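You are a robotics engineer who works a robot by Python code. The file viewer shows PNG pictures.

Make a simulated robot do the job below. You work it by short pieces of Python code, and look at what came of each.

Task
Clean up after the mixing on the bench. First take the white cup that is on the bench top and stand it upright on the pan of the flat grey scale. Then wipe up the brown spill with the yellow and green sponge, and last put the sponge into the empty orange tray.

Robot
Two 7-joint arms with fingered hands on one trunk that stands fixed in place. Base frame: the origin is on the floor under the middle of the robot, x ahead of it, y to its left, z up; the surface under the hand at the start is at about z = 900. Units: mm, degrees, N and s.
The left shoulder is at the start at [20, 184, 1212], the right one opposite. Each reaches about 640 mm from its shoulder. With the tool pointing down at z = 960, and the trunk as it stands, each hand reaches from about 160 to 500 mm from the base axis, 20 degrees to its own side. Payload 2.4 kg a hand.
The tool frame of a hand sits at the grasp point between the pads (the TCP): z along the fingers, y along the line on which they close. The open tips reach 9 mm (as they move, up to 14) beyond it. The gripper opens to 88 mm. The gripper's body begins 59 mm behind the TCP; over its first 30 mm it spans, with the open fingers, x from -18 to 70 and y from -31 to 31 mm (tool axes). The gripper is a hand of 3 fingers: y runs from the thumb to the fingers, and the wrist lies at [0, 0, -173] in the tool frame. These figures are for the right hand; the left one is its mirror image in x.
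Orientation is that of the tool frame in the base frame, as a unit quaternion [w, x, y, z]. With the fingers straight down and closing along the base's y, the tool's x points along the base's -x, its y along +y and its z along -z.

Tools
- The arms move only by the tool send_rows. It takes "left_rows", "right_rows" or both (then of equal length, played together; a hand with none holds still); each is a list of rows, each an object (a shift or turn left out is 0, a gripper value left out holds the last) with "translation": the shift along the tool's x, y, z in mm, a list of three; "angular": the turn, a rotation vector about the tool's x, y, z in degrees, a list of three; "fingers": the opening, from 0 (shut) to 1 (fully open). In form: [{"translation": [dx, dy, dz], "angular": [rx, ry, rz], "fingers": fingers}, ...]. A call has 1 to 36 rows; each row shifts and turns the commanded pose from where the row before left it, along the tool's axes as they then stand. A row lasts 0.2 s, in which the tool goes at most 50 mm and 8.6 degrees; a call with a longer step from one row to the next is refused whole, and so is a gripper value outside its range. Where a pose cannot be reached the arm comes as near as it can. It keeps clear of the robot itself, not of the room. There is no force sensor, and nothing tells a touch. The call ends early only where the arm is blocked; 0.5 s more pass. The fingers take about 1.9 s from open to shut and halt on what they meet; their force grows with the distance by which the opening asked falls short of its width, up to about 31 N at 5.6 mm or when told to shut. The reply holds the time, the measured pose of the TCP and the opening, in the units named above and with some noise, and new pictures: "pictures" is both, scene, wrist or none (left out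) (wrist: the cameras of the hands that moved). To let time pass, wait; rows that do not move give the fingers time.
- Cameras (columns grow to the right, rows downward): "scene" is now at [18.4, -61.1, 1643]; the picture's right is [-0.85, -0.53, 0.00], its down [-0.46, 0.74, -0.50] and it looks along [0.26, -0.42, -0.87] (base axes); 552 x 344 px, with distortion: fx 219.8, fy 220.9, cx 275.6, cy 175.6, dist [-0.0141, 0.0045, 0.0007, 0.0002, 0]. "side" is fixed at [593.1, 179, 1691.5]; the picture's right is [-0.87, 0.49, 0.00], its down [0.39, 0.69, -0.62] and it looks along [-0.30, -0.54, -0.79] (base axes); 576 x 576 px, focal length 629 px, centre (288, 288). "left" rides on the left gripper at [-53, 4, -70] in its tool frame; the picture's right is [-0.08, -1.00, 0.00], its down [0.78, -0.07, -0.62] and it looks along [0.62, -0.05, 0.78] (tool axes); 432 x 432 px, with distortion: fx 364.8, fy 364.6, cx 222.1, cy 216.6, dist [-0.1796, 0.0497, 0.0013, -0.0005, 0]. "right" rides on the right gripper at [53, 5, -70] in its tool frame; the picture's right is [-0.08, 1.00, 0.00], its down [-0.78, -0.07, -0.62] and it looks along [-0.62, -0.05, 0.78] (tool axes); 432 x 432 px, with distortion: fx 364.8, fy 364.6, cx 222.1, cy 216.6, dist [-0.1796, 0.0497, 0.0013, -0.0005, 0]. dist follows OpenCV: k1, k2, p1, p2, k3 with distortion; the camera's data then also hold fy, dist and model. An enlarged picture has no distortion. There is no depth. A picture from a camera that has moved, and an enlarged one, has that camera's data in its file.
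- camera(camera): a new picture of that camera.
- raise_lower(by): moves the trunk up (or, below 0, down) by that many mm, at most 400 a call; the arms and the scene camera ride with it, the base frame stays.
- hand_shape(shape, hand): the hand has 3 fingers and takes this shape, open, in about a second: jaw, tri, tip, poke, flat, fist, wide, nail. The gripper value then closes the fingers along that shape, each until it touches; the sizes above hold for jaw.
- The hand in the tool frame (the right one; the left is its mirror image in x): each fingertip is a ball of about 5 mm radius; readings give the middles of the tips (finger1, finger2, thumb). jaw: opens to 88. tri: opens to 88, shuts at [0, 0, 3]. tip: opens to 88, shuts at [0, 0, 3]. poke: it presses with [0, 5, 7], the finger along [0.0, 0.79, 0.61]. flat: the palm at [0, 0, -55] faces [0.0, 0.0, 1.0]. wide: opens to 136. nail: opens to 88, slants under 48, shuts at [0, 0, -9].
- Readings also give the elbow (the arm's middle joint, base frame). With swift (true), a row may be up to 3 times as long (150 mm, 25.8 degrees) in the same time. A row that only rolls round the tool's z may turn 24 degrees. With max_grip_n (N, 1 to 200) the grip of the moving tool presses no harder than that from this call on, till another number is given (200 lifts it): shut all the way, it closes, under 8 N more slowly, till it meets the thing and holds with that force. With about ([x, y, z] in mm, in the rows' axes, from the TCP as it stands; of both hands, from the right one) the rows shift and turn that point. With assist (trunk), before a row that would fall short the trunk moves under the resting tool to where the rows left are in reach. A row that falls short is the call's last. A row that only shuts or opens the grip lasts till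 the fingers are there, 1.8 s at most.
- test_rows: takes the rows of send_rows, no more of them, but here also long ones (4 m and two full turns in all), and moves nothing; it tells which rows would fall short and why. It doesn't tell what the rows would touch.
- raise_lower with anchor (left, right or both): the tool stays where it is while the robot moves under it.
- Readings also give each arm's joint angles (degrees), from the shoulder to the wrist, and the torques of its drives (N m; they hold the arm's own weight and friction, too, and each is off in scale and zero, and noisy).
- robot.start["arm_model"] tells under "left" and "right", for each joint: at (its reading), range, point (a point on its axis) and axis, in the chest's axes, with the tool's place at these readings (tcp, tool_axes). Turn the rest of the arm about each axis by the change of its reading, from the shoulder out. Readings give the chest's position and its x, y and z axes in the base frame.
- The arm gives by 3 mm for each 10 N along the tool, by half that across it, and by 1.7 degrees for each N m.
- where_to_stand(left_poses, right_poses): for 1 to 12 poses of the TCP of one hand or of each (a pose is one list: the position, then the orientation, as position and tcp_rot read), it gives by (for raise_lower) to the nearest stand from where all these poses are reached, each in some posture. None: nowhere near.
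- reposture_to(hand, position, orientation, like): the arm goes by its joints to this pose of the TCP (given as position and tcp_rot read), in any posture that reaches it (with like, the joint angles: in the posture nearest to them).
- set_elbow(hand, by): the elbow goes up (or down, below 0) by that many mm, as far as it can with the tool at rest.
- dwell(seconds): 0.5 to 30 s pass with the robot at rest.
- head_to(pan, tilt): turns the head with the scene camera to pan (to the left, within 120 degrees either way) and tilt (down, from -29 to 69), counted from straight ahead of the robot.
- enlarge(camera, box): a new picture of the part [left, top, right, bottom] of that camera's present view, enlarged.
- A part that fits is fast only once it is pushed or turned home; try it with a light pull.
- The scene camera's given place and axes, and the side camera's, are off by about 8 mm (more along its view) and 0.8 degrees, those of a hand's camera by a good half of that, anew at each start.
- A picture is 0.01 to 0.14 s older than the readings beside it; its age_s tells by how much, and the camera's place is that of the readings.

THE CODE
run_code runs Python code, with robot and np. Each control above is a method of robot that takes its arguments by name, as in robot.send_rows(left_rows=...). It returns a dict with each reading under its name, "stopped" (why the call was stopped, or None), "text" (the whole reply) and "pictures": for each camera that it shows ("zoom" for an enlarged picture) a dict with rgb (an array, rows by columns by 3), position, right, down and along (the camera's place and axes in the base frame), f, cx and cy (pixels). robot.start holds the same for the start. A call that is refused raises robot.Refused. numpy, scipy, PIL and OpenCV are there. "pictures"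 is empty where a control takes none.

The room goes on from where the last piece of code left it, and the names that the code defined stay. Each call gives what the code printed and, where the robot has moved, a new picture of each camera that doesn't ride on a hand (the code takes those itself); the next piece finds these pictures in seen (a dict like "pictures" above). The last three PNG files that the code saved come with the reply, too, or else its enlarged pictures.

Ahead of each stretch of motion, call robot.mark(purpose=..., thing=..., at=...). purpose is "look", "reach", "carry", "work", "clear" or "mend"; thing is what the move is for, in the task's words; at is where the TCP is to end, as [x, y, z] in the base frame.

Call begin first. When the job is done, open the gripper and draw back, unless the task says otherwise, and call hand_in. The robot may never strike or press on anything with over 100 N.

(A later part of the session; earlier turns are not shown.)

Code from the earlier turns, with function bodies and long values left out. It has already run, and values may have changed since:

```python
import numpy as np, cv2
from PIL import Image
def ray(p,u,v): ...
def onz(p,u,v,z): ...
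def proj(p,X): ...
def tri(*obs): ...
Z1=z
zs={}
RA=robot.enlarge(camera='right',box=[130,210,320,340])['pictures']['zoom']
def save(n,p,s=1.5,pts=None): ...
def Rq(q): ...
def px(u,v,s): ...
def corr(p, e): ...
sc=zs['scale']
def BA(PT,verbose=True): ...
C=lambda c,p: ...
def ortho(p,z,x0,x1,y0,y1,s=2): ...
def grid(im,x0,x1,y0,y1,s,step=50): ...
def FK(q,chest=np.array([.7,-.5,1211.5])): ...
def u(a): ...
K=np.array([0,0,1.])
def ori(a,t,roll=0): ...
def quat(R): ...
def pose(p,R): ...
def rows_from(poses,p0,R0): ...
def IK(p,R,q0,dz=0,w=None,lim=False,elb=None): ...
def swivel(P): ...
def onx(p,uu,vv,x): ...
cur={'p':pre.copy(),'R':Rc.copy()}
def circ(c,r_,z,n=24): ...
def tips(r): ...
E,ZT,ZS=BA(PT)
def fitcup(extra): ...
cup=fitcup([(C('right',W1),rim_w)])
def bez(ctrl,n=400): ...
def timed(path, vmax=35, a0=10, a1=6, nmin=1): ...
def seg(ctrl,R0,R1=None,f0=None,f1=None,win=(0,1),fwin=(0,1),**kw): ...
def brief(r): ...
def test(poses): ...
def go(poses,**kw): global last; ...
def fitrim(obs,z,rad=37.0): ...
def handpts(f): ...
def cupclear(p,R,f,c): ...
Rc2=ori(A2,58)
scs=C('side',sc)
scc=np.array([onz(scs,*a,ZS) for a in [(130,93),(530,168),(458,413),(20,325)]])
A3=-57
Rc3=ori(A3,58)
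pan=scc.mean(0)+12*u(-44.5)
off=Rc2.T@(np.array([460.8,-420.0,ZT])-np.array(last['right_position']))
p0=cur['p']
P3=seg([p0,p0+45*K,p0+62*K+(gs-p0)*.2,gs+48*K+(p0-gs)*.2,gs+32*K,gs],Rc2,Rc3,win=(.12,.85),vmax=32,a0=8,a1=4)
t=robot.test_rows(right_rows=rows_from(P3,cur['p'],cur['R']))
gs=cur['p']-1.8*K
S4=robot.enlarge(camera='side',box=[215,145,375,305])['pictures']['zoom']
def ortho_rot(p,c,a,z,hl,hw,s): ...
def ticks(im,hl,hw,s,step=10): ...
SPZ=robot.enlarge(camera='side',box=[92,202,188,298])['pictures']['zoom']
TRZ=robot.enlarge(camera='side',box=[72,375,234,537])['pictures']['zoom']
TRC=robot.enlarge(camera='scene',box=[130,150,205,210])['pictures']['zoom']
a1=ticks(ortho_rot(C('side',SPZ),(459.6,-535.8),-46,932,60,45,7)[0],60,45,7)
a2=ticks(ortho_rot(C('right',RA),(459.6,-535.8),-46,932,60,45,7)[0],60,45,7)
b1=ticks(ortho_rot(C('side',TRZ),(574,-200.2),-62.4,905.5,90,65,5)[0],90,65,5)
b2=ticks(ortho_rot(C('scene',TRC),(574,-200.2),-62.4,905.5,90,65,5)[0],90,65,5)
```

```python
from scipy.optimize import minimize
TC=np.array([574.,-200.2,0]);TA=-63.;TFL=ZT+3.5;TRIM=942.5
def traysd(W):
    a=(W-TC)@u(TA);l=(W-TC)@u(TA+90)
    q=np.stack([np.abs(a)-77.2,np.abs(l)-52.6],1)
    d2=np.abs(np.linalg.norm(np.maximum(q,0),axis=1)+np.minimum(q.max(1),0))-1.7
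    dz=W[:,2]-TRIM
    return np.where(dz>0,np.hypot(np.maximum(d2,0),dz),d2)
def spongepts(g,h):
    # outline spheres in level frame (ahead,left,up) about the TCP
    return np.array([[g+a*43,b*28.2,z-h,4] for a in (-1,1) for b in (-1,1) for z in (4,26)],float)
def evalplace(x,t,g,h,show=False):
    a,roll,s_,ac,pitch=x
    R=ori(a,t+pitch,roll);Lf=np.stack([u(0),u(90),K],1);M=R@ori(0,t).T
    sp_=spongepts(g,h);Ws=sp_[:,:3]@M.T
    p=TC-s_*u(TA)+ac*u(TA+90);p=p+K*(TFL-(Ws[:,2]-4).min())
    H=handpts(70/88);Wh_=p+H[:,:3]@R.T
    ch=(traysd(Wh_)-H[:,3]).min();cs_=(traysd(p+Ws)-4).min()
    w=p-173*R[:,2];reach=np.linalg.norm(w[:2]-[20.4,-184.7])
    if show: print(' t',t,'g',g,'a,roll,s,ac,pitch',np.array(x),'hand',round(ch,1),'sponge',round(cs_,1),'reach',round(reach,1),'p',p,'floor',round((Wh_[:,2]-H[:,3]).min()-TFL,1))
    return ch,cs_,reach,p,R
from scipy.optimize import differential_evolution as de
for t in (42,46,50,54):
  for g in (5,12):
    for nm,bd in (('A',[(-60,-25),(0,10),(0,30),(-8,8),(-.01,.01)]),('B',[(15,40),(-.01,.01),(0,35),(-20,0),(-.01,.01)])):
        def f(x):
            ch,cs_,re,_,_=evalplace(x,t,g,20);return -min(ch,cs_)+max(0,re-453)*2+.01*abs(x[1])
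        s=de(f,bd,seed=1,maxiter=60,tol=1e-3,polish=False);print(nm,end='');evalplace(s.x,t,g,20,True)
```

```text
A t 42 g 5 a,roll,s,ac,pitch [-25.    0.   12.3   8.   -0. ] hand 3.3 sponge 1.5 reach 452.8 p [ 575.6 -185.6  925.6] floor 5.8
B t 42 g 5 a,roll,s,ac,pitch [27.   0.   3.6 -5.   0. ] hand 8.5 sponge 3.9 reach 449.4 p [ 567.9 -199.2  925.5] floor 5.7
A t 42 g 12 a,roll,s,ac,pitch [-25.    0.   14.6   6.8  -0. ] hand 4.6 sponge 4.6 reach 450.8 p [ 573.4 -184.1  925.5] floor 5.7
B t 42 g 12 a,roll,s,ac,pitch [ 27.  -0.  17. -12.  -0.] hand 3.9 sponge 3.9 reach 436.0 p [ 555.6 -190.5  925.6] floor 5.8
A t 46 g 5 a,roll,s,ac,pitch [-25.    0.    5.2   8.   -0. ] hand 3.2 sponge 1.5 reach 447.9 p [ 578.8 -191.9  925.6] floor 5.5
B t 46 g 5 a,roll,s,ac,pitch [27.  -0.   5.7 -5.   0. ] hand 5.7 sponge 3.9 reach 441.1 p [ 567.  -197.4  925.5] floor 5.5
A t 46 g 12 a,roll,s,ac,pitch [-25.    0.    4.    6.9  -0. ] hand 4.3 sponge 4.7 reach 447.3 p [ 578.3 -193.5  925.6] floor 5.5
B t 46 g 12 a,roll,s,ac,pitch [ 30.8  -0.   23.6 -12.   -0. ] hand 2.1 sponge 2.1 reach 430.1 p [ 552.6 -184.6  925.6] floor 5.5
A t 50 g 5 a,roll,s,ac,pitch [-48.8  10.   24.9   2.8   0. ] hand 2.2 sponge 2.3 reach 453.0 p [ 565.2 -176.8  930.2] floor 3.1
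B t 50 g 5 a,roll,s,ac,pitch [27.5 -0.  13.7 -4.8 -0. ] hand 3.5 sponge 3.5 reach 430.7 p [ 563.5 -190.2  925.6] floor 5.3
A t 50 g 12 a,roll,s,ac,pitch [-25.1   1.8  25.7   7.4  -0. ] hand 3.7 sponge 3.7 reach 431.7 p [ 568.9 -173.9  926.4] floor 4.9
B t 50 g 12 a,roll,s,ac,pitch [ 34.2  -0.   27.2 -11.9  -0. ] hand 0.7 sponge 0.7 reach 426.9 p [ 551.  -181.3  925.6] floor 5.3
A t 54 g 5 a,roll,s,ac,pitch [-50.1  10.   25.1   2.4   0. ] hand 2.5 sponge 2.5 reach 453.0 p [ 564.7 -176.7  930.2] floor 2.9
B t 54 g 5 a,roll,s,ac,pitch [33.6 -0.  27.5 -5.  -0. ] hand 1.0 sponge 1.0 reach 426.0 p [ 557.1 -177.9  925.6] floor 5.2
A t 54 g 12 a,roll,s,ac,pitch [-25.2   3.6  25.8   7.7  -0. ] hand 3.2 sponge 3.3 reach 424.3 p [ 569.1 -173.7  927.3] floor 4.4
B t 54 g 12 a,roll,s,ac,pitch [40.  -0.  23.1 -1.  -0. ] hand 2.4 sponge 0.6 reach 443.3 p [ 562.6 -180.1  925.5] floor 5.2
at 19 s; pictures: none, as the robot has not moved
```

```python
SPC=np.array([460.4,-536.2,ZT]);TS=45.;G=5.;HS=20.
Rs=ori(-46,TS);gsp=SPC-G*u(-46)+HS*K
DZ=-110.
presp=gsp-55*Rs[:,2]
top=presp-DZ*K
cupS=np.array([229.,-481.8,ZS])
p0=cur['p']
ctrl=[p0,p0-16*u(A3)+30*K,p0-16*u(A3)+80*K,p0+60*u(-5)+98*K,top-40*u(-15),top]
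P4=[(p0,cur['R'],1.0)]+seg(ctrl,cur['R'],Rs,1,1,win=(.2,.95),vmax=34,a0=7,a1=7)
q=np.array(last['right_joint angles'])
for p,R,f in P4:
    q,e,P=IK(p,R,q,0);print(p,round(cupclear(p,R,1,cupS),1),q)
test(P4)
for nm,p,R in [('pre',presp,Rs),('sponge',gsp,Rs),('lift',gsp+30*K-20*u(-46),Rs),('mid',[410,-400,950],ori(-32,TS)),('spill',[363,-280,922],ori(-15,TS)),('spillnear',[325,-270,922],ori(-15,TS)),('m2',[470,-240,965],ori(-5,TS)),('m3',[540,-205,975],ori(5,TS)),('tray',[563,-190,975],ori(27,TS)),('tray',[563,-190,925.5],ori(27,TS))]:
    q,e,P=IK(np.array(p,float),R,q,DZ);print('  ',nm,q,round(e,1),P[3],round(swivel(P)))
```

```text
[ 224.8 -478.2  969.9] 8.0 [127.8  49.5 -28.6 125.2   2.7  69.7  88.5]
[ 223.5 -476.2  974.6] 8.0 [129.2  48.7 -29.7 126.6   2.7  69.9  88.8]
[ 220.9 -472.1  985.7] 7.9 [132.2  46.7 -32.2 129.6   2.9  70.1  89.4]
[ 218.7 -467.8 1003.8] 7.6 [137.   43.1 -35.9 133.5   3.2  69.2  90.3]
[ 221.6 -466.4 1028.9] 14.1 [143.4  37.6 -39.9 136.6   3.7  64.8  91. ]
[ 241.5 -471.6 1052.2] 32.3 [148.9  31.4 -41.6 134.2   4.7  53.   90.1]
[ 272.4 -478.3 1062. ] 42.2 [148.6  28.  -39.1 127.1   7.4  41.9  89. ]
[ 305.  -483.8 1066.1] 47.5 [145.8  25.9 -36.2 118.6  10.   32.1  88.3]
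[ 337.9 -488.4 1068.5] 62.6 [141.8  24.2 -33.7 109.1  12.2  22.6  88. ]
[ 369.4 -492.8 1069.9] 85.7 [137.1  23.2 -31.9  98.8  13.7  13.4  88.2]
[ 394.5 -496.9 1070.6] 106.2 [132.7  22.8 -30.8  89.4  14.7   5.7  88.7]
[ 413.  -500.6 1070.8] 122.1 [129.   23.  -30.1  81.6  15.2  -0.3  89.2]
[ 424.7 -503.3 1070.9] 132.5 [126.2  22.7 -30.   76.4  15.9  -3.5  90.1]
[ 429.9 -504.6 1070.9] 137.2 [124.8  22.6 -30.   74.   16.2  -4.9  90.6]
14 every row is in reach
right fingertips at the last pose, as now bent (base frame): [[411.0, -534.0, 1074.0], [404.0, -525.0, 1062.0], [458.0, -480.0, 1069.0]]
   pre [124.8  22.6 -30.   74.   16.2  -4.9  90.6] 0.0 [ 210.6 -288.9 1206.3] -13
   sponge [106.9  28.3 -26.2  48.7  18.  -13.5  93. ] 0.0 [ 223.5 -308.4 1138.8] -17
   lift [118.7  24.9 -29.1  63.9  16.7  -9.2  91.3] 0.0 [ 217.  -297.1 1183.4] -14
   mid [137.4  18.3 -21.1 104.2   7.7  14.9  86.7] 0.0 [ 190.1 -269.  1250.2] -2
   spill [139.2  13.7 -10.2 130.7   2.   38.2  84.8] 0.0 [ 190.9 -245.8 1260.2] 4
   spillnear [141.2  13.8 -10.9 141.4   1.5  47.1  84.9] 0.0 [ 185.4 -246.7 1265.7] 4
   m2 [136.4   7.8  -3.5 101.9   1.2  10.8  84.5] 0.0 [ 202.6 -218.8 1255.3] 3
   m3 [124.8   9.4   5.5  74.1  -2.4  -6.5  78.7] 0.0 [ 229.5 -221.2 1215.2] 10
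   tray [111.4  20.2  26.8  51.1  -3.7 -27.6  47. ] 0.0 [ 241.8 -256.4 1163.2] 32
   tray [103.   20.7  30.4  48.5  -3.4 -23.4  42.6] 0.0 [ 248.1 -257.  1131.3] 35
at 19 s; pictures: scene, side
```

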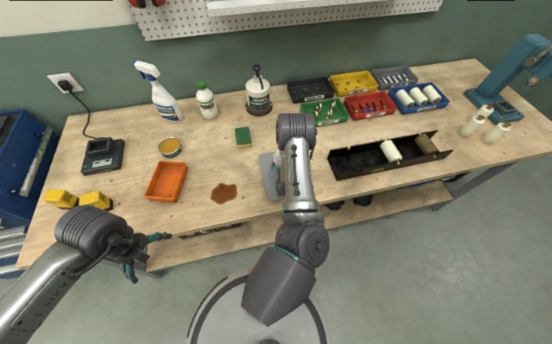

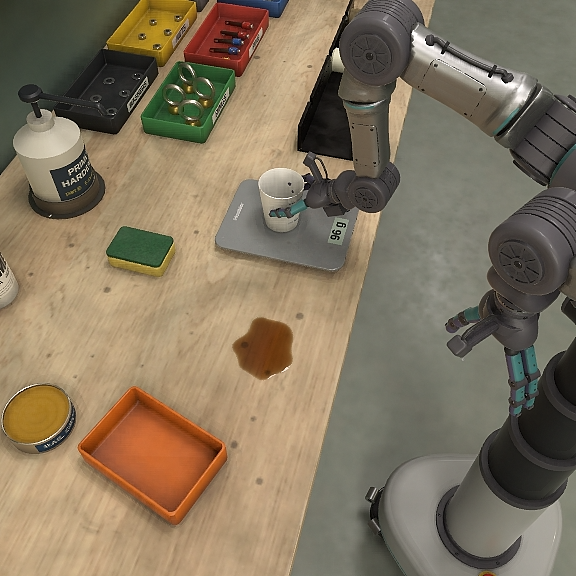

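```python
DZ=-90.;top=presp-DZ*K
p0=cur['p'];up=p0-14*u(A3)+66*K
P4=[(p0,cur['R'],1.0)]+seg([p0,p0-14*u(A3)+26*K,up],cur['R'],None,1,1,vmax=26,a0=8,a1=12)
print([round(cupclear(p,R,1,cupS),1) for p,R,f in P4])
robot.mark(purpose='clear',thing='white cup',at=[float(v) for v in up])
r=go(P4,max_grip_n=200)
P5=seg([up,up+30*u(0)+20*K,top-60*u(-15)+6*K,top],cur['R'],Rs,1,1,win=(.05,.95),vmax=40,a0=14,a1=9)
cl=[round(cupclear(p,R,1,cupS),1) for p,R,f in P5];print(cl)
if not r['stopped'] and min(cl)>12 and r['right_opening']>85:
    robot.mark(purpose='reach',thing='yellow and green sponge',at=[float(v) for v in gsp])
    r=go(P5,pictures='wrist');W5=r['pictures']['right']
    def rect(c,a,hl,hw,z): return [np.r_[c[:2],z]+i*hl*u(a)+j*hw*u(a+90) for i,j in [(1,1),(1,0),(1,-1),(0,-1),(-1,-1),(-1,0),(-1,1),(0,1)]]
    save('w',C('right',W5),2,rect(SPC,-46,47,32.2,932))
    S4=robot.enlarge(camera='side',box=[215,145,375,305])['pictures']['zoom'];save('s4',C('side',S4),1,circ(pan,27.9,ZS))
```

```text
[np.float64(8.0), np.float64(8.0), np.float64(7.7), np.float64(6.8), np.float64(16.4), np.float64(22.2)]
t 22.0 stopped None pos [219.4, -466.4, 1036.2] err [2.2 0.1 0.3] ang err [ 0.2 -0.1  0.2] open 88.0
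 q [145.6, 37.1, -41.7, 137.6, 3.0, 64.3, 90.8] tau [3.42, -3.66, -0.03, -0.35, 0.03, 0.27, 0.02] elbow [138.6, -342.3, 1351.9] chest [0.5, 0.4, 1213.4] tips [[7.5, 49.9, 3.0], [-7.9, 49.1, 3.5], [0.0, -50.0, 2.0]]
[np.float64(21.8), np.float64(26.0), np.float64(31.1), np.float64(38.4), np.float64(64.1), np.float64(89.2), np.float64(109.4), np.float64(122.2), np.float64(127.6)]
t 24.4 stopped None pos [432.4, -505.2, 1050.8] err [ 2.5 -0.6 -0.1] ang err [0.1 0.  0. ] open 88.0
 q [120.9, 23.7, -28.4, 72.3, 25.2, -3.0, 82.3] tau [7.58, -1.75, -0.59, -1.6, -0.01, 0.27, 0.0] elbow [216.2, -290.9, 1303.0] chest [0.5, 0.3, 1213.4] tips [[7.5, 49.9, 3.0], [-7.9, 49.1, 3.5], [0.0, -50.0, 2.0]]
at 24 s; pictures: scene, side, w.png, s4.png
```

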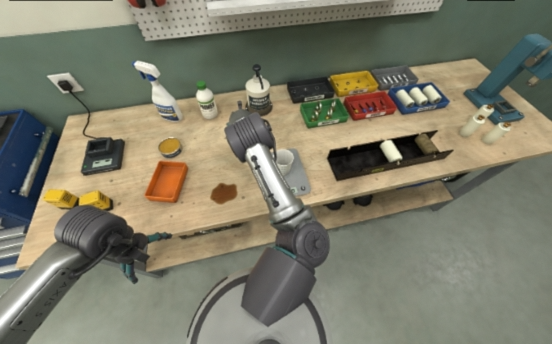

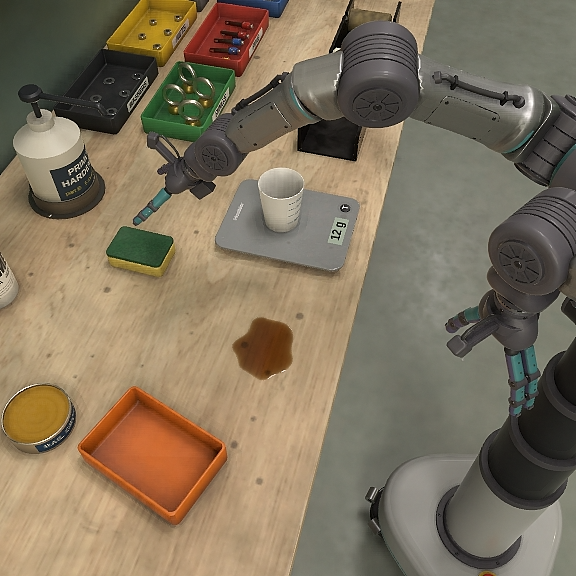

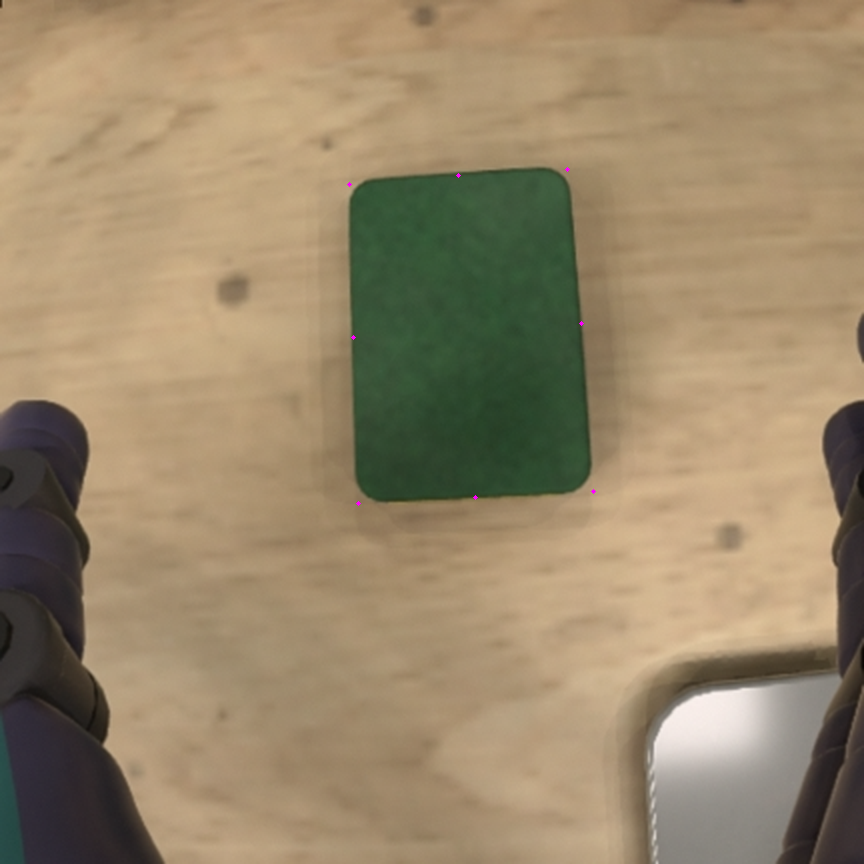

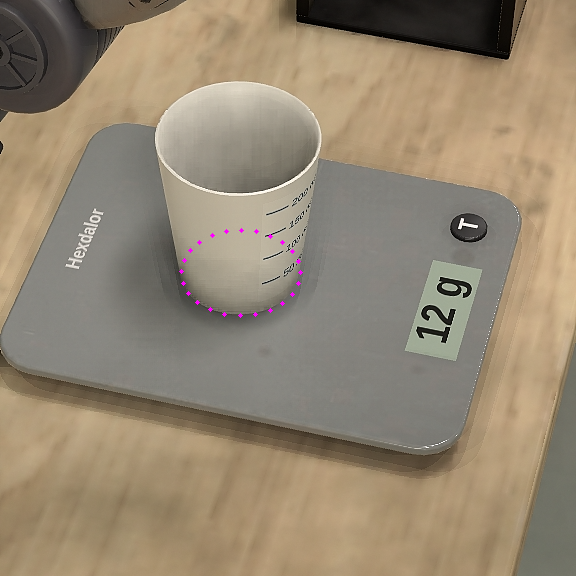

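```python
robot.mark(purpose='reach',thing='yellow and green sponge',at=[float(v) for v in gsp])
r=robot.raise_lower(by=DZ);cur['p']=cur['p']+DZ*K;last=r;brief(r)
W6=robot.camera(camera='right')['pictures']['right']
save('w',C('right',W6),2,rect(SPC,-46,47,32.2,932))
def green(p,z,c,a,hl=75,hw=60,s=4):
    im,AA,LL=ortho_rot(p,c,a,z,hl,hw,s)
    hsv=cv2.cvtColor(im,cv2.COLOR_RGB2HSV);m=((hsv[...,0]>40)&(hsv[...,0]<80)&(hsv[...,1]>60)).astype(np.uint8)
    n,lab,stt,_=cv2.connectedComponentsWithStats(m);m=lab==1+np.argmax(stt[1:,4])
    pts=np.stack([AA[m],LL[m]],1).astype(np.float32);return cv2.minAreaRect(pts)
print(green(C('right',W5),932,SPC,-46));print(green(C('right',W6),932,SPC,-46))
```

```text
t 26.0 stopped None pos [431.9, -505.6, 960.8] err [ 2.  -1.  -0.1] ang err [ 0.1 -0.  -0.1] open 88.0
 q [120.9, 23.7, -28.5, 72.2, 24.8, -3.1, 82.8] tau [6.65, -1.66, -0.46, -2.06, 0.04, 0.27, -0.01] elbow [214.5, -292.1, 1212.8] chest [-0.6, -0.3, 1121.2] tips [[7.5, 49.9, 3.0], [-7.9, 49.1, 3.5], [0.0, -50.0, 2.0]]
((0.5, 0.125), (64.25, 94.5), 90.0)
((-2.25, 1.5), (64.5, 88.0), 90.0)
at 26 s; pictures: scene, side, w.png
```

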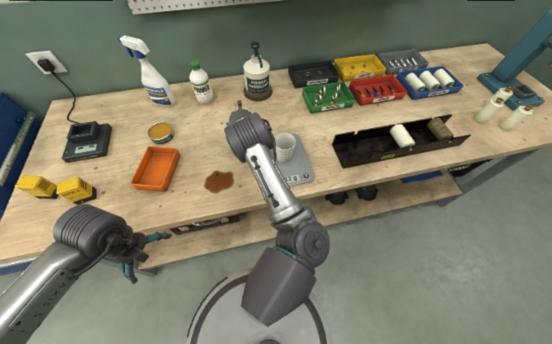

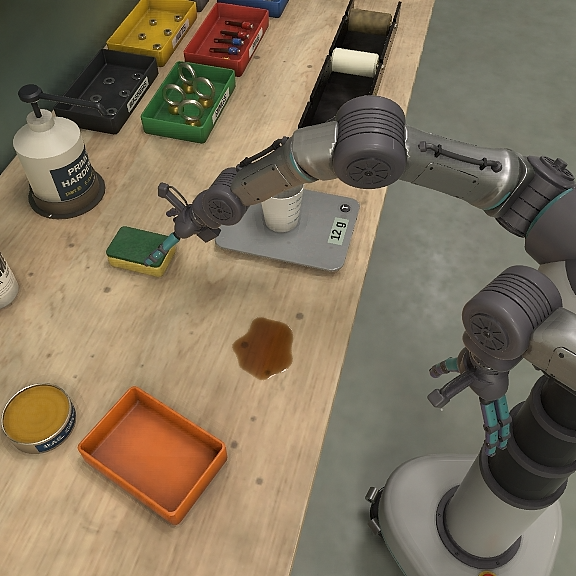

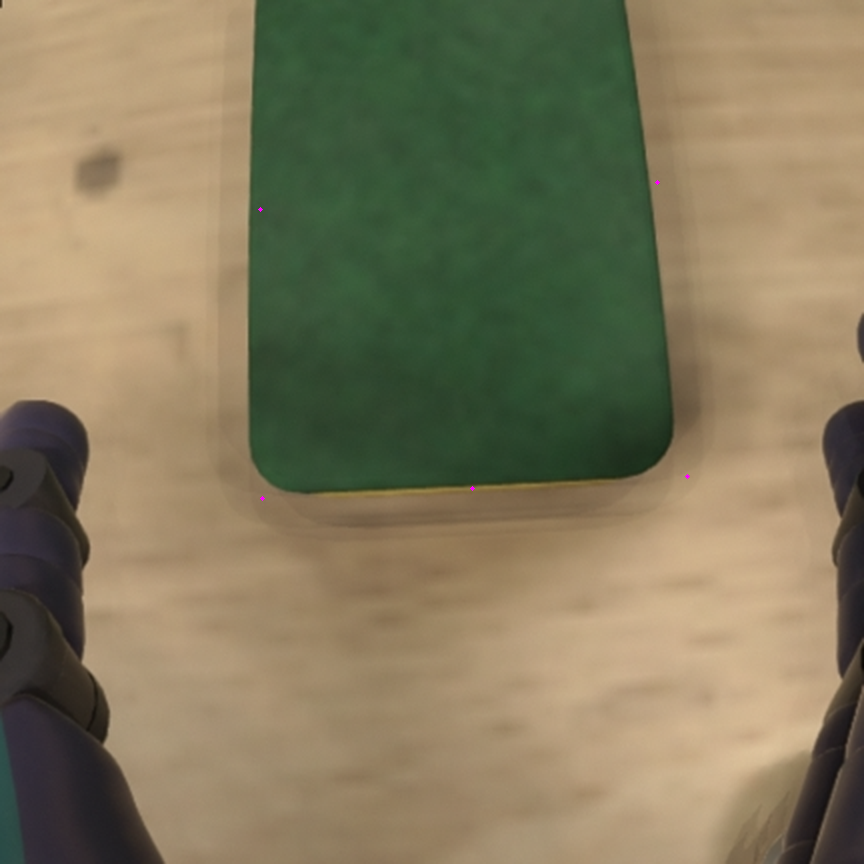

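```python
cur['p']=np.array(last['right_position'],float)
gsp=SPC-G*u(-46)+HS*K+0.8*u(44)
P6=seg([cur['p'],gsp],Rs,None,1,1,vmax=20,a0=8,a1=5)
t=robot.test_rows(right_rows=rows_from(P6,cur['p'],cur['R']));print(t['text'])
if 'every row is in reach' in t['text']:
    r=go(P6,pictures='wrist');W7=r['pictures']['right']
    save('w',C('right',W7),1.5,rect(SPC,-46,47,32.2,932))
    S4=robot.enlarge(camera='side',box=[95,190,205,300])['pictures']['zoom'];save('s4',C('side',S4),1.5,list(tips(r))+rect(SPC,-46,47,32.2,932))
```

```text
every row is in reach
right fingertips at the last pose, as now bent (base frame): [[426.0, -572.0, 926.0], [419.0, -563.0, 914.0], [493.0, -498.0, 921.0]]
t 27.5 stopped None pos [456.5, -529.3, 922.1] err [-1.   2.7  0.1] ang err [0.1 0.  0. ] open 88.0
 q [102.2, 27.5, -27.3, 46.8, 27.8, -12.6, 87.2] tau [7.73, -0.55, -0.86, -1.75, 0.0, 0.24, 0.02] elbow [224.4, -308.8, 1145.1] chest [-0.5, -0.4, 1121.1] tips [[7.5, 49.9, 3.0], [-7.9, 49.1, 3.5], [0.0, -50.0, 2.0]]
at 28 s; pictures: scene, side, w.png, s4.png
```

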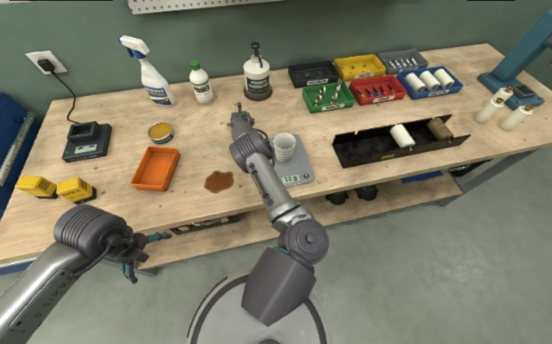

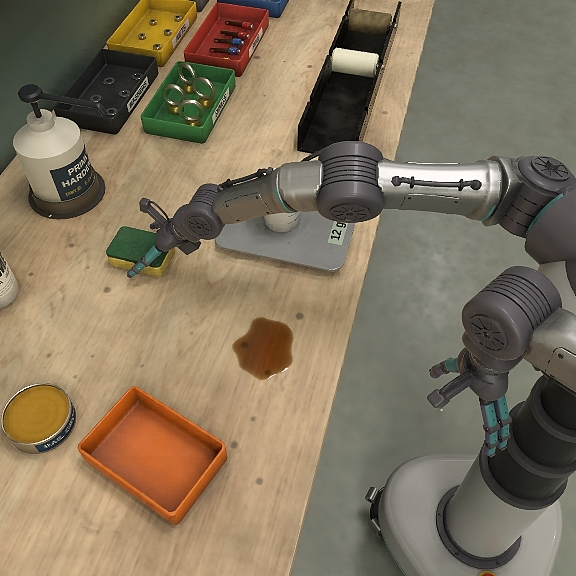

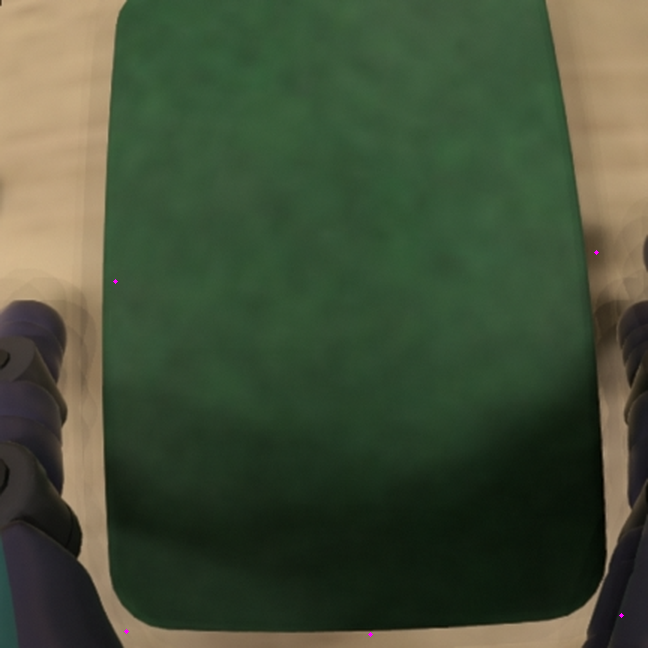

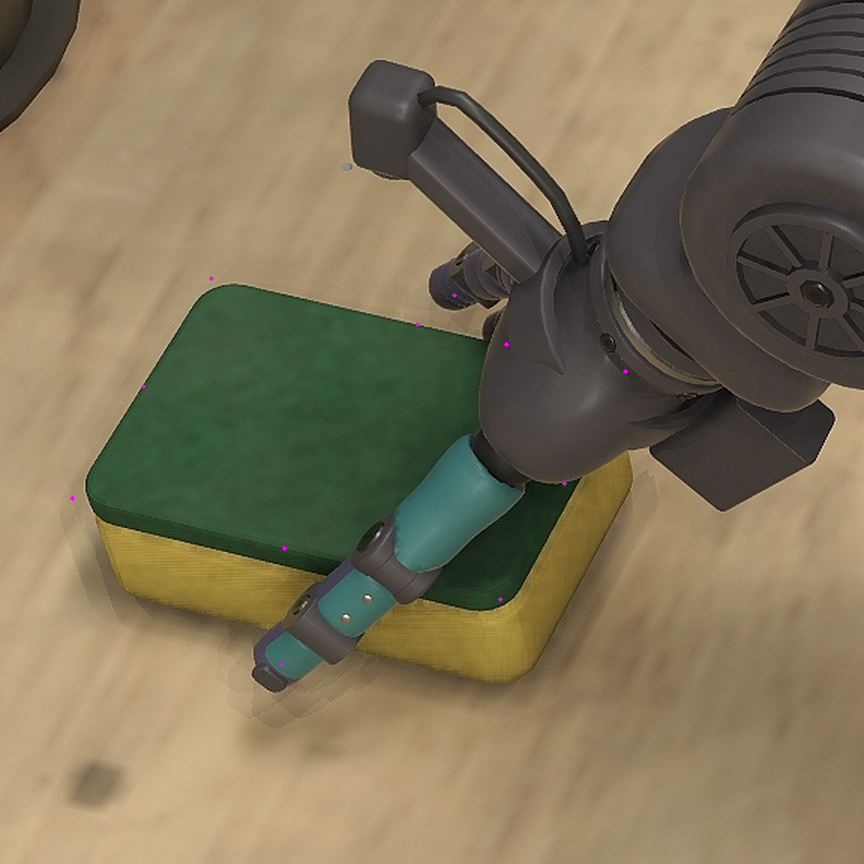

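```python
cur['p']=cur['p']-np.array([2.,-1.,-.1])
r=go([(cur['p'],cur['R'],0.0)],max_grip_n=20,pictures='wrist');W8=r['pictures']['right']
save('w',C('right',W8),1.5,rect(SPC,-46,47,32.2,932))
S4=robot.enlarge(camera='side',box=[95,190,205,300])['pictures']['zoom'];save('s4',C('side',S4),1.5,list(tips(r))+rect(SPC,-46,47,32.2,932))
```

```text
t 29.2 stopped None pos [456.4, -529.4, 922.3] err [0.9 1.6 0.2] ang err [ 0.1 -0.1  0.2] open 58.7
 q [102.3, 27.5, -27.3, 46.9, 27.7, -12.5, 87.2] tau [7.54, -0.98, -0.82, -1.88, 0.02, 0.16, 0.02] elbow [226.1, -306.8, 1143.8] chest [-0.6, -0.4, 1121.1] tips [[7.8, 32.7, 4.0], [-8.4, 33.6, 4.6], [0.1, -35.7, 2.9]]
at 29 s; pictures: scene, side, w.png, s4.png
```

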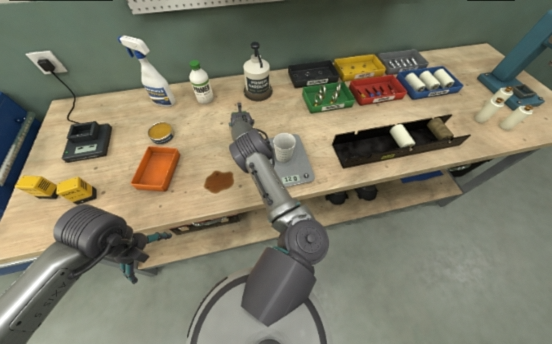

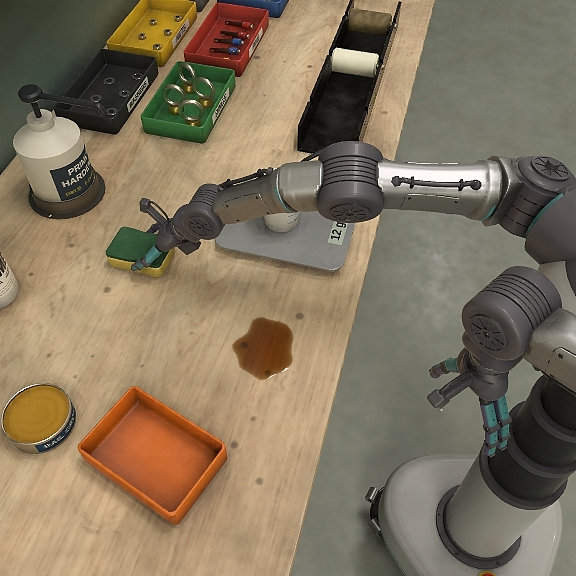

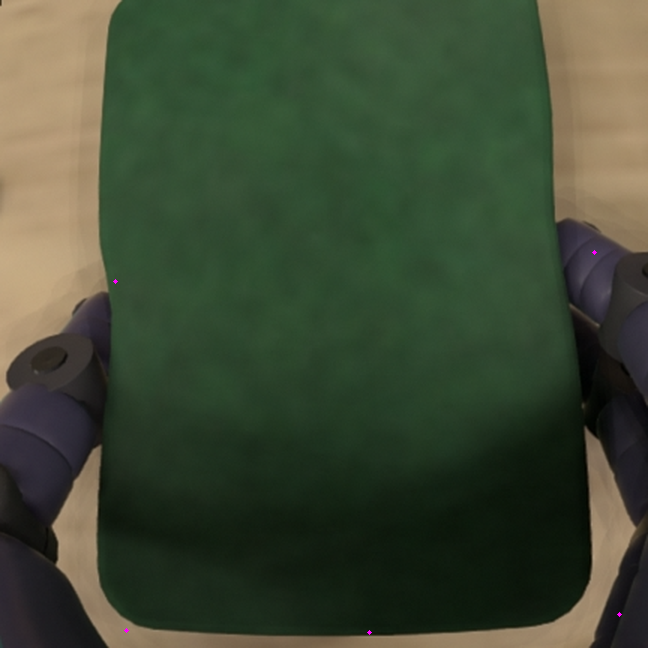

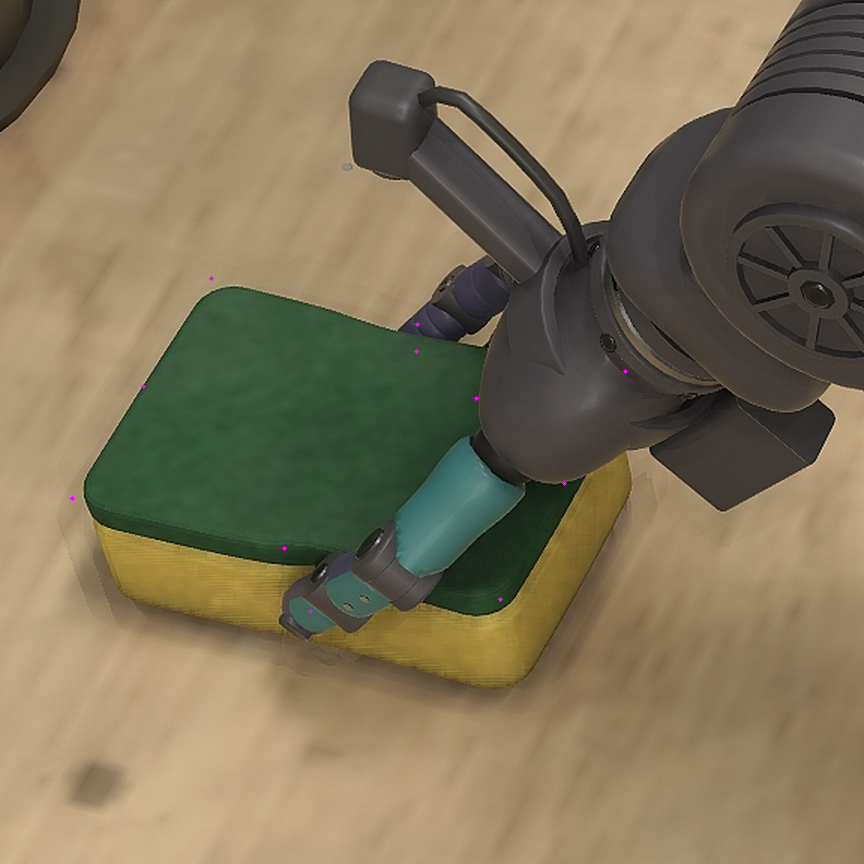

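```python
AW=-30;Rw=ori(AW,TS);SC=np.array([368.,-282.,0]);ZC=922.1
sp=C('side',zs['spill']);im,XX,YY=ortho(sp,ZT,290,450,-360,-200,4)
hsv=cv2.cvtColor(im,cv2.COLOR_RGB2HSV);m=(hsv[...,1]>150)&(hsv[...,2]>30)
SP=np.stack([XX[m],YY[m],0*XX[m]],1)-SC;print('along',(SP@u(AW)).min(),(SP@u(AW)).max(),'lat',(SP@u(AW+90)).min(),(SP@u(AW+90)).max())
def wp(a,l,z): return SC+(a-7)*u(AW)+l*u(AW+90)+z*K   # a,l: middle of the sponge about the middle of the spill
PRESS=2.5
w0=wp(20,-68,ZC-PRESS);p0=cur['p']
P7=seg([p0,p0+26*K-4*u(-46),p0+40*K+(w0-p0)*.25,w0+36*K+(p0-w0)*.25,w0+22*K,w0],Rs,Rw,win=(.15,.85),vmax=32,a0=8,a1=4)
t=robot.test_rows(right_rows=rows_from(P7,cur['p'],cur['R']));print(len(P7),t['text'])
if 'every row is in reach' in t['text']:
    robot.mark(purpose='carry',thing='yellow and green sponge',at=[float(v) for v in w0])
    r=go(P7,pictures='wrist');W9=r['pictures']['right']
    save('w',C('right',W9),1.5)
    S4=robot.enlarge(camera='side',box=[180,245,320,385])['pictures']['zoom'];save('s4',C('side',S4),1.5)
```

```text
along -40.91313046840752 49.55607966083864 lat -55.00880194395248 53.2301177665153
14 every row is in reach
right fingertips at the last pose, as now bent (base frame): [[337.0, -381.0, 923.0], [327.0, -376.0, 911.0], [366.0, -318.0, 918.0]]
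t 32.5 stopped None pos [346.0, -347.5, 920.4] err [ 0.7 -0.1  0.8] ang err [ 0.1 -0.   0.1] open 43.2
 q [136.0, 24.2, -14.3, 126.3, 10.0, 40.8, 79.7] tau [5.19, -1.48, 0.31, -0.24, -0.04, -0.13, 0.0] elbow [187.2, -290.2, 1258.6] chest [-0.7, -0.3, 1121.0] tips [[7.9, 22.7, 4.0], [-7.7, 25.0, 3.2], [0.5, -35.7, 2.0]]
at 33 s; pictures: scene, side, w.png, s4.png
```

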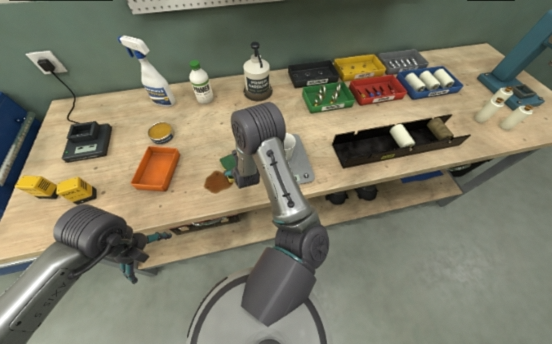

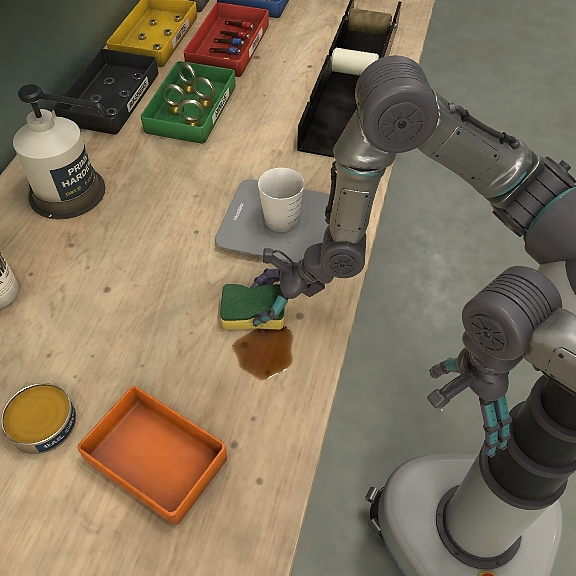

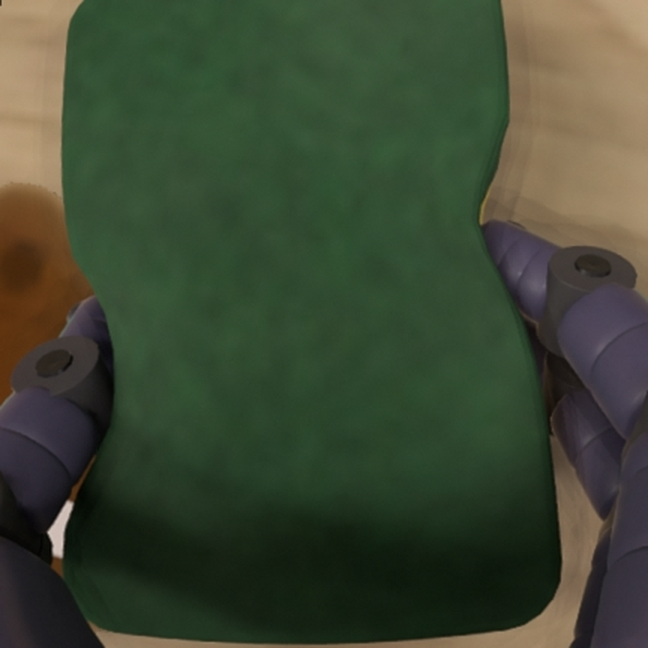

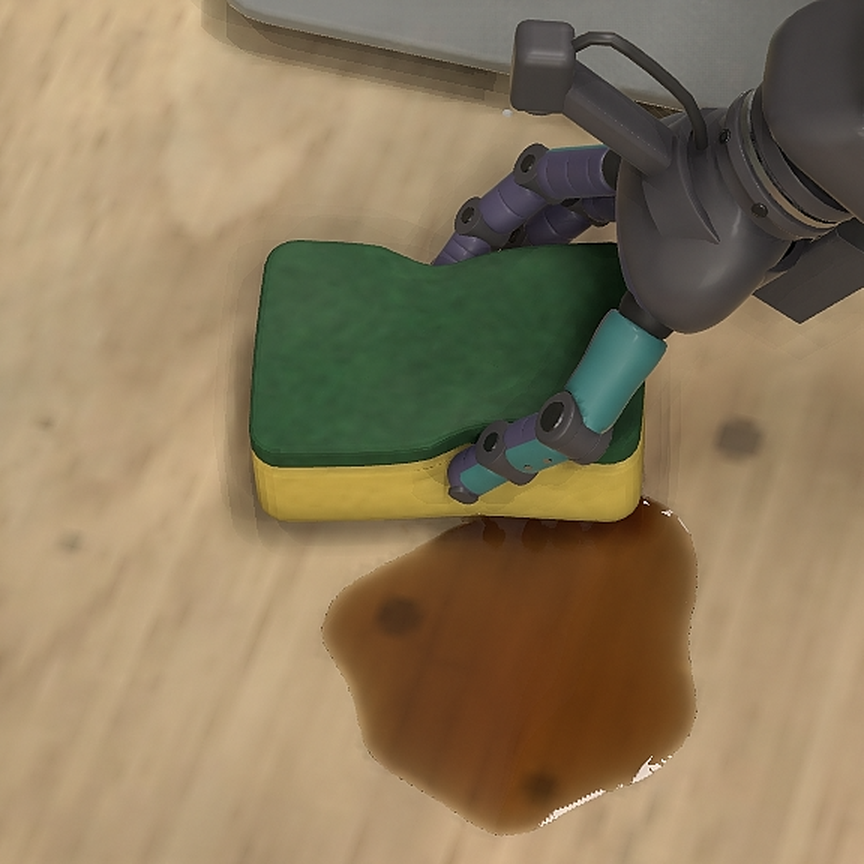

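```python
zw=ZC-3.0
ctrl=[cur['p'],wp(20,-45,zw),wp(20,0,zw),wp(20,45,zw),wp(14,60,zw),wp(-6,60,zw),wp(-12,45,zw),wp(-12,0,zw),wp(-12,-50,zw),wp(-8,-78,zw)]
P8=seg(ctrl,Rw,None,vmax=12,a0=5,a1=5)
t=robot.test_rows(right_rows=rows_from(P8,cur['p'],cur['R']));print(len(P8),t['text'])
if 'every row is in reach' in t['text']:
    robot.mark(purpose='work',thing='brown spill',at=[float(v) for v in P8[-1][0]])
    r=go(P8,pictures='wrist');W9=r['pictures']['right']
    save('w',C('right',W9),1.5)
    S4=robot.enlarge(camera='side',box=[185,255,345,415])['pictures']['zoom'];save('s4',C('side',S4),1.5)
```

```text
26 every row is in reach
right fingertips at the last pose, as now bent (base frame): [[313.0, -367.0, 922.0], [302.0, -363.0, 911.0], [336.0, -312.0, 918.0]]
t 38.1 stopped None pos [317.1, -340.2, 920.0] err [1.1 1.8 0.9] ang err [ 0.2 -0.1  0.1] open 19.6
 q [137.4, 24.3, -16.8, 134.2, 6.1, 47.2, 82.9] tau [4.54, -1.62, -0.48, -0.45, 0.21, 0.0, -0.02] elbow [180.8, -289.5, 1262.0] chest [-0.7, -0.0, 1120.8] tips [[8.0, 8.5, 3.1], [-8.8, 10.2, 3.0], [0.2, -16.1, 1.5]]
at 38 s; pictures: scene, side, w.png, s4.png
```

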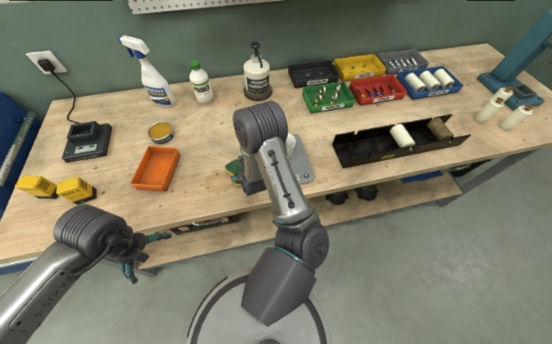

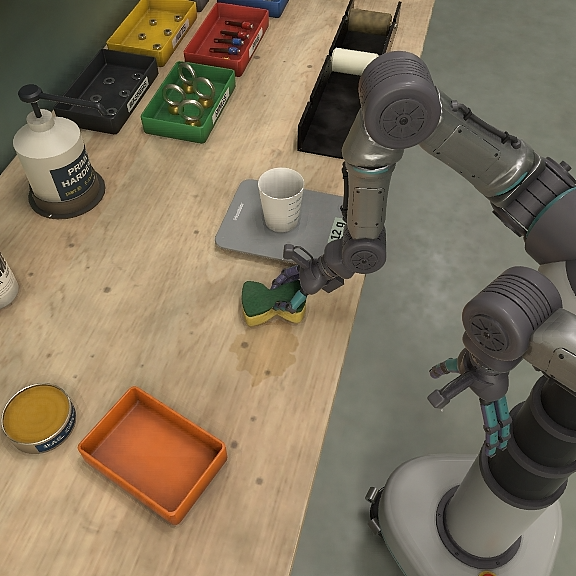

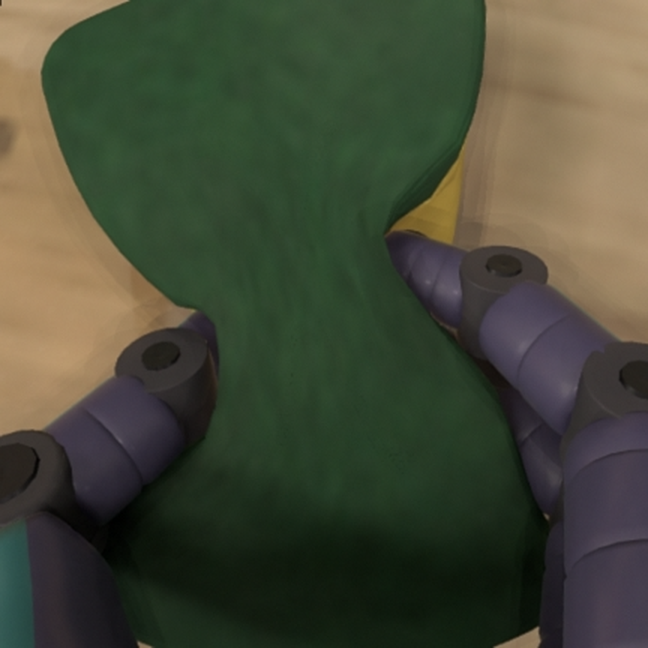

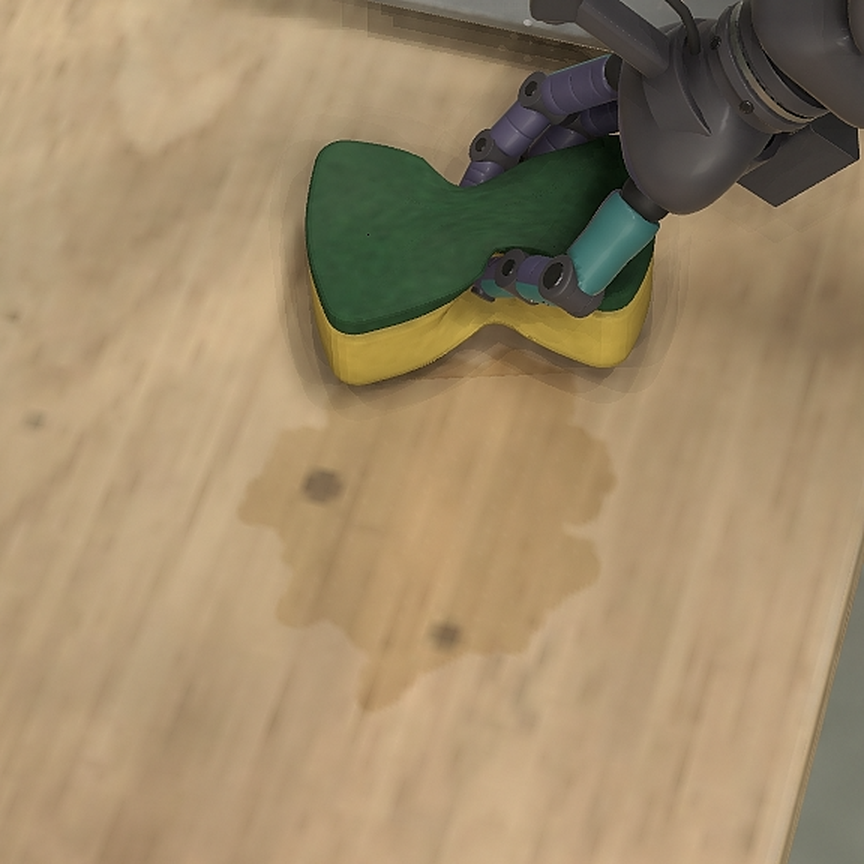

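```python
def filmview(name='film'):
    Zf=robot.enlarge(camera='side',box=[185,265,345,425])['pictures']['zoom']
    a,AA,LL=ortho_rot(C('side',Zf),SC,AW,ZT,110,120,3.5)
    b,_,_=ortho_rot(C('side',Z1),SC,AW,ZT,110,120,3.5)
    af=cv2.GaussianBlur(a.astype(np.float32),(0,0),3);bf=cv2.GaussianBlur(b.astype(np.float32),(0,0),3)
    ra_=af[...,2]/(af[...,0]+1);rb_=bf[...,2]/(bf[...,0]+1)
    med=np.median(ra_);v=np.clip((ra_-med)/.2*128+150,0,255).astype(np.uint8)
    Image.fromarray(np.hstack([ticks(a,110,120,3.5,20),np.stack([v]*3,-1)])).save(name+'.png');return a,ra_
fa,fr_=filmview()
```

```text
at 38 s; pictures: film.png
```

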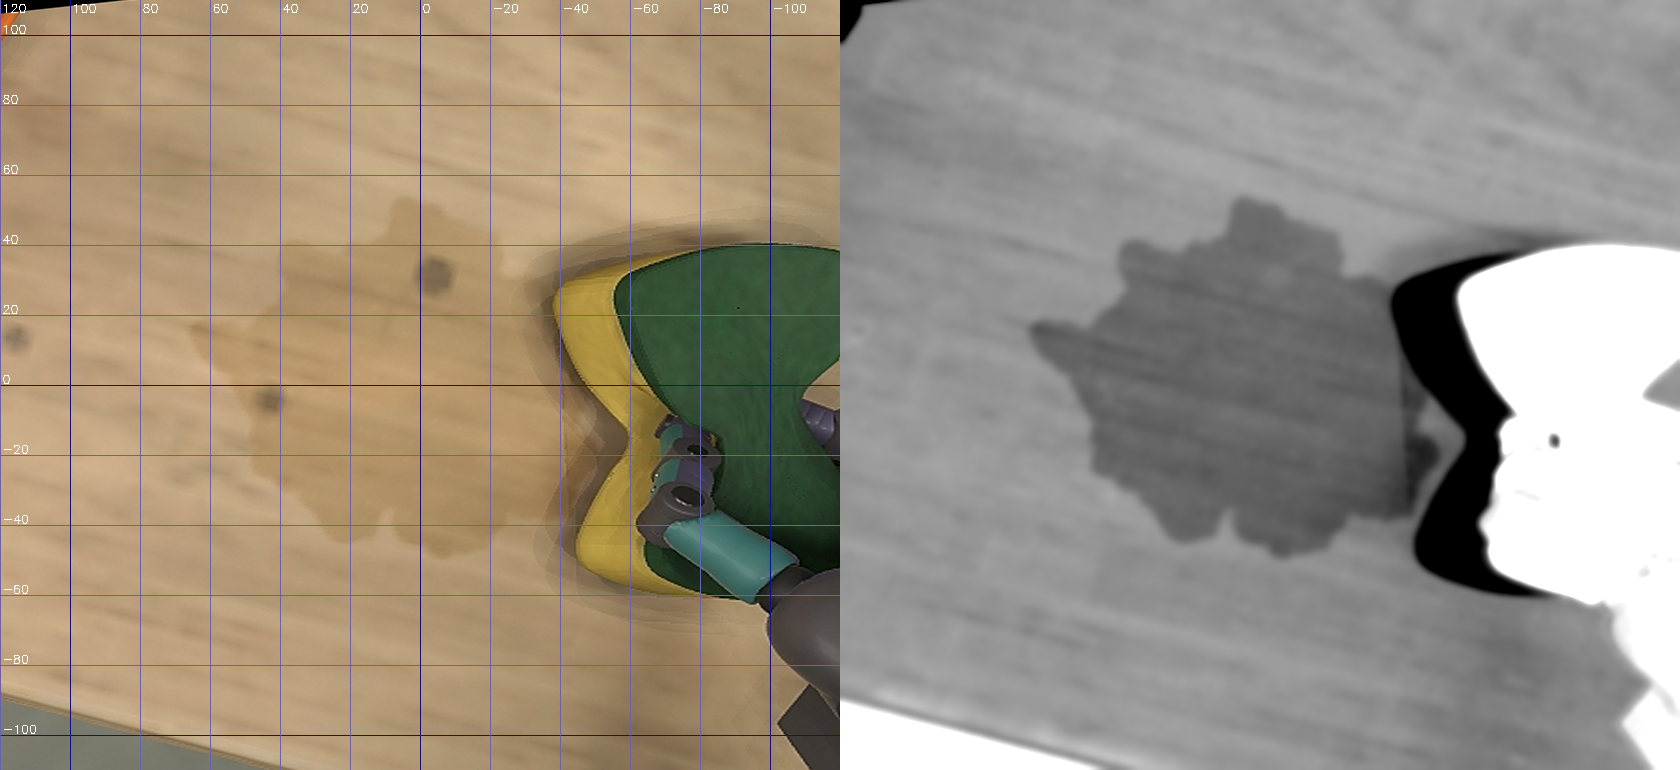

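```python
zw=ZC-3.5
ctrl=[cur['p'],wp(6,-72,zw),wp(14,-50,zw),wp(14,0,zw),wp(14,60,zw),wp(6,100,zw)]
P9=seg(ctrl,Rw,None,.22,.42,fwin=(0,.15),vmax=12,a0=4,a1=5)
t=robot.test_rows(right_rows=rows_from(P9,cur['p'],cur['R']));print(len(P9),t['text'])
if 'every row is in reach' in t['text']:
    robot.mark(purpose='work',thing='brown spill',at=[float(v) for v in P9[-1][0]])
    r=go(P9,pictures='wrist');W9=r['pictures']['right']
    save('w',C('right',W9),1.5)
    fa,fr_=filmview()
```

```text
18 every row is in reach
right fingertips at the last pose, as now bent (base frame): [[420.0, -207.0, 922.0], [409.0, -203.0, 911.0], [426.0, -182.0, 918.0]]
t 42.2 stopped None pos [418.1, -194.4, 919.1] err [1.  0.5 0.5] ang err [ 0.1 -0.   0.2] open 38.0
 q [128.0, -11.4, 3.3, 110.3, 54.0, 30.2, 74.4] tau [6.36, 1.11, 0.36, -0.72, -0.15, -0.13, 0.07] elbow [222.0, -138.5, 1243.3] chest [0.5, -1.0, 1121.4] tips [[7.8, 25.8, 4.2], [-7.9, 26.9, 4.0], [0.1, -23.5, 2.3]]
at 42 s; pictures: scene, side, w.png, film.png
```

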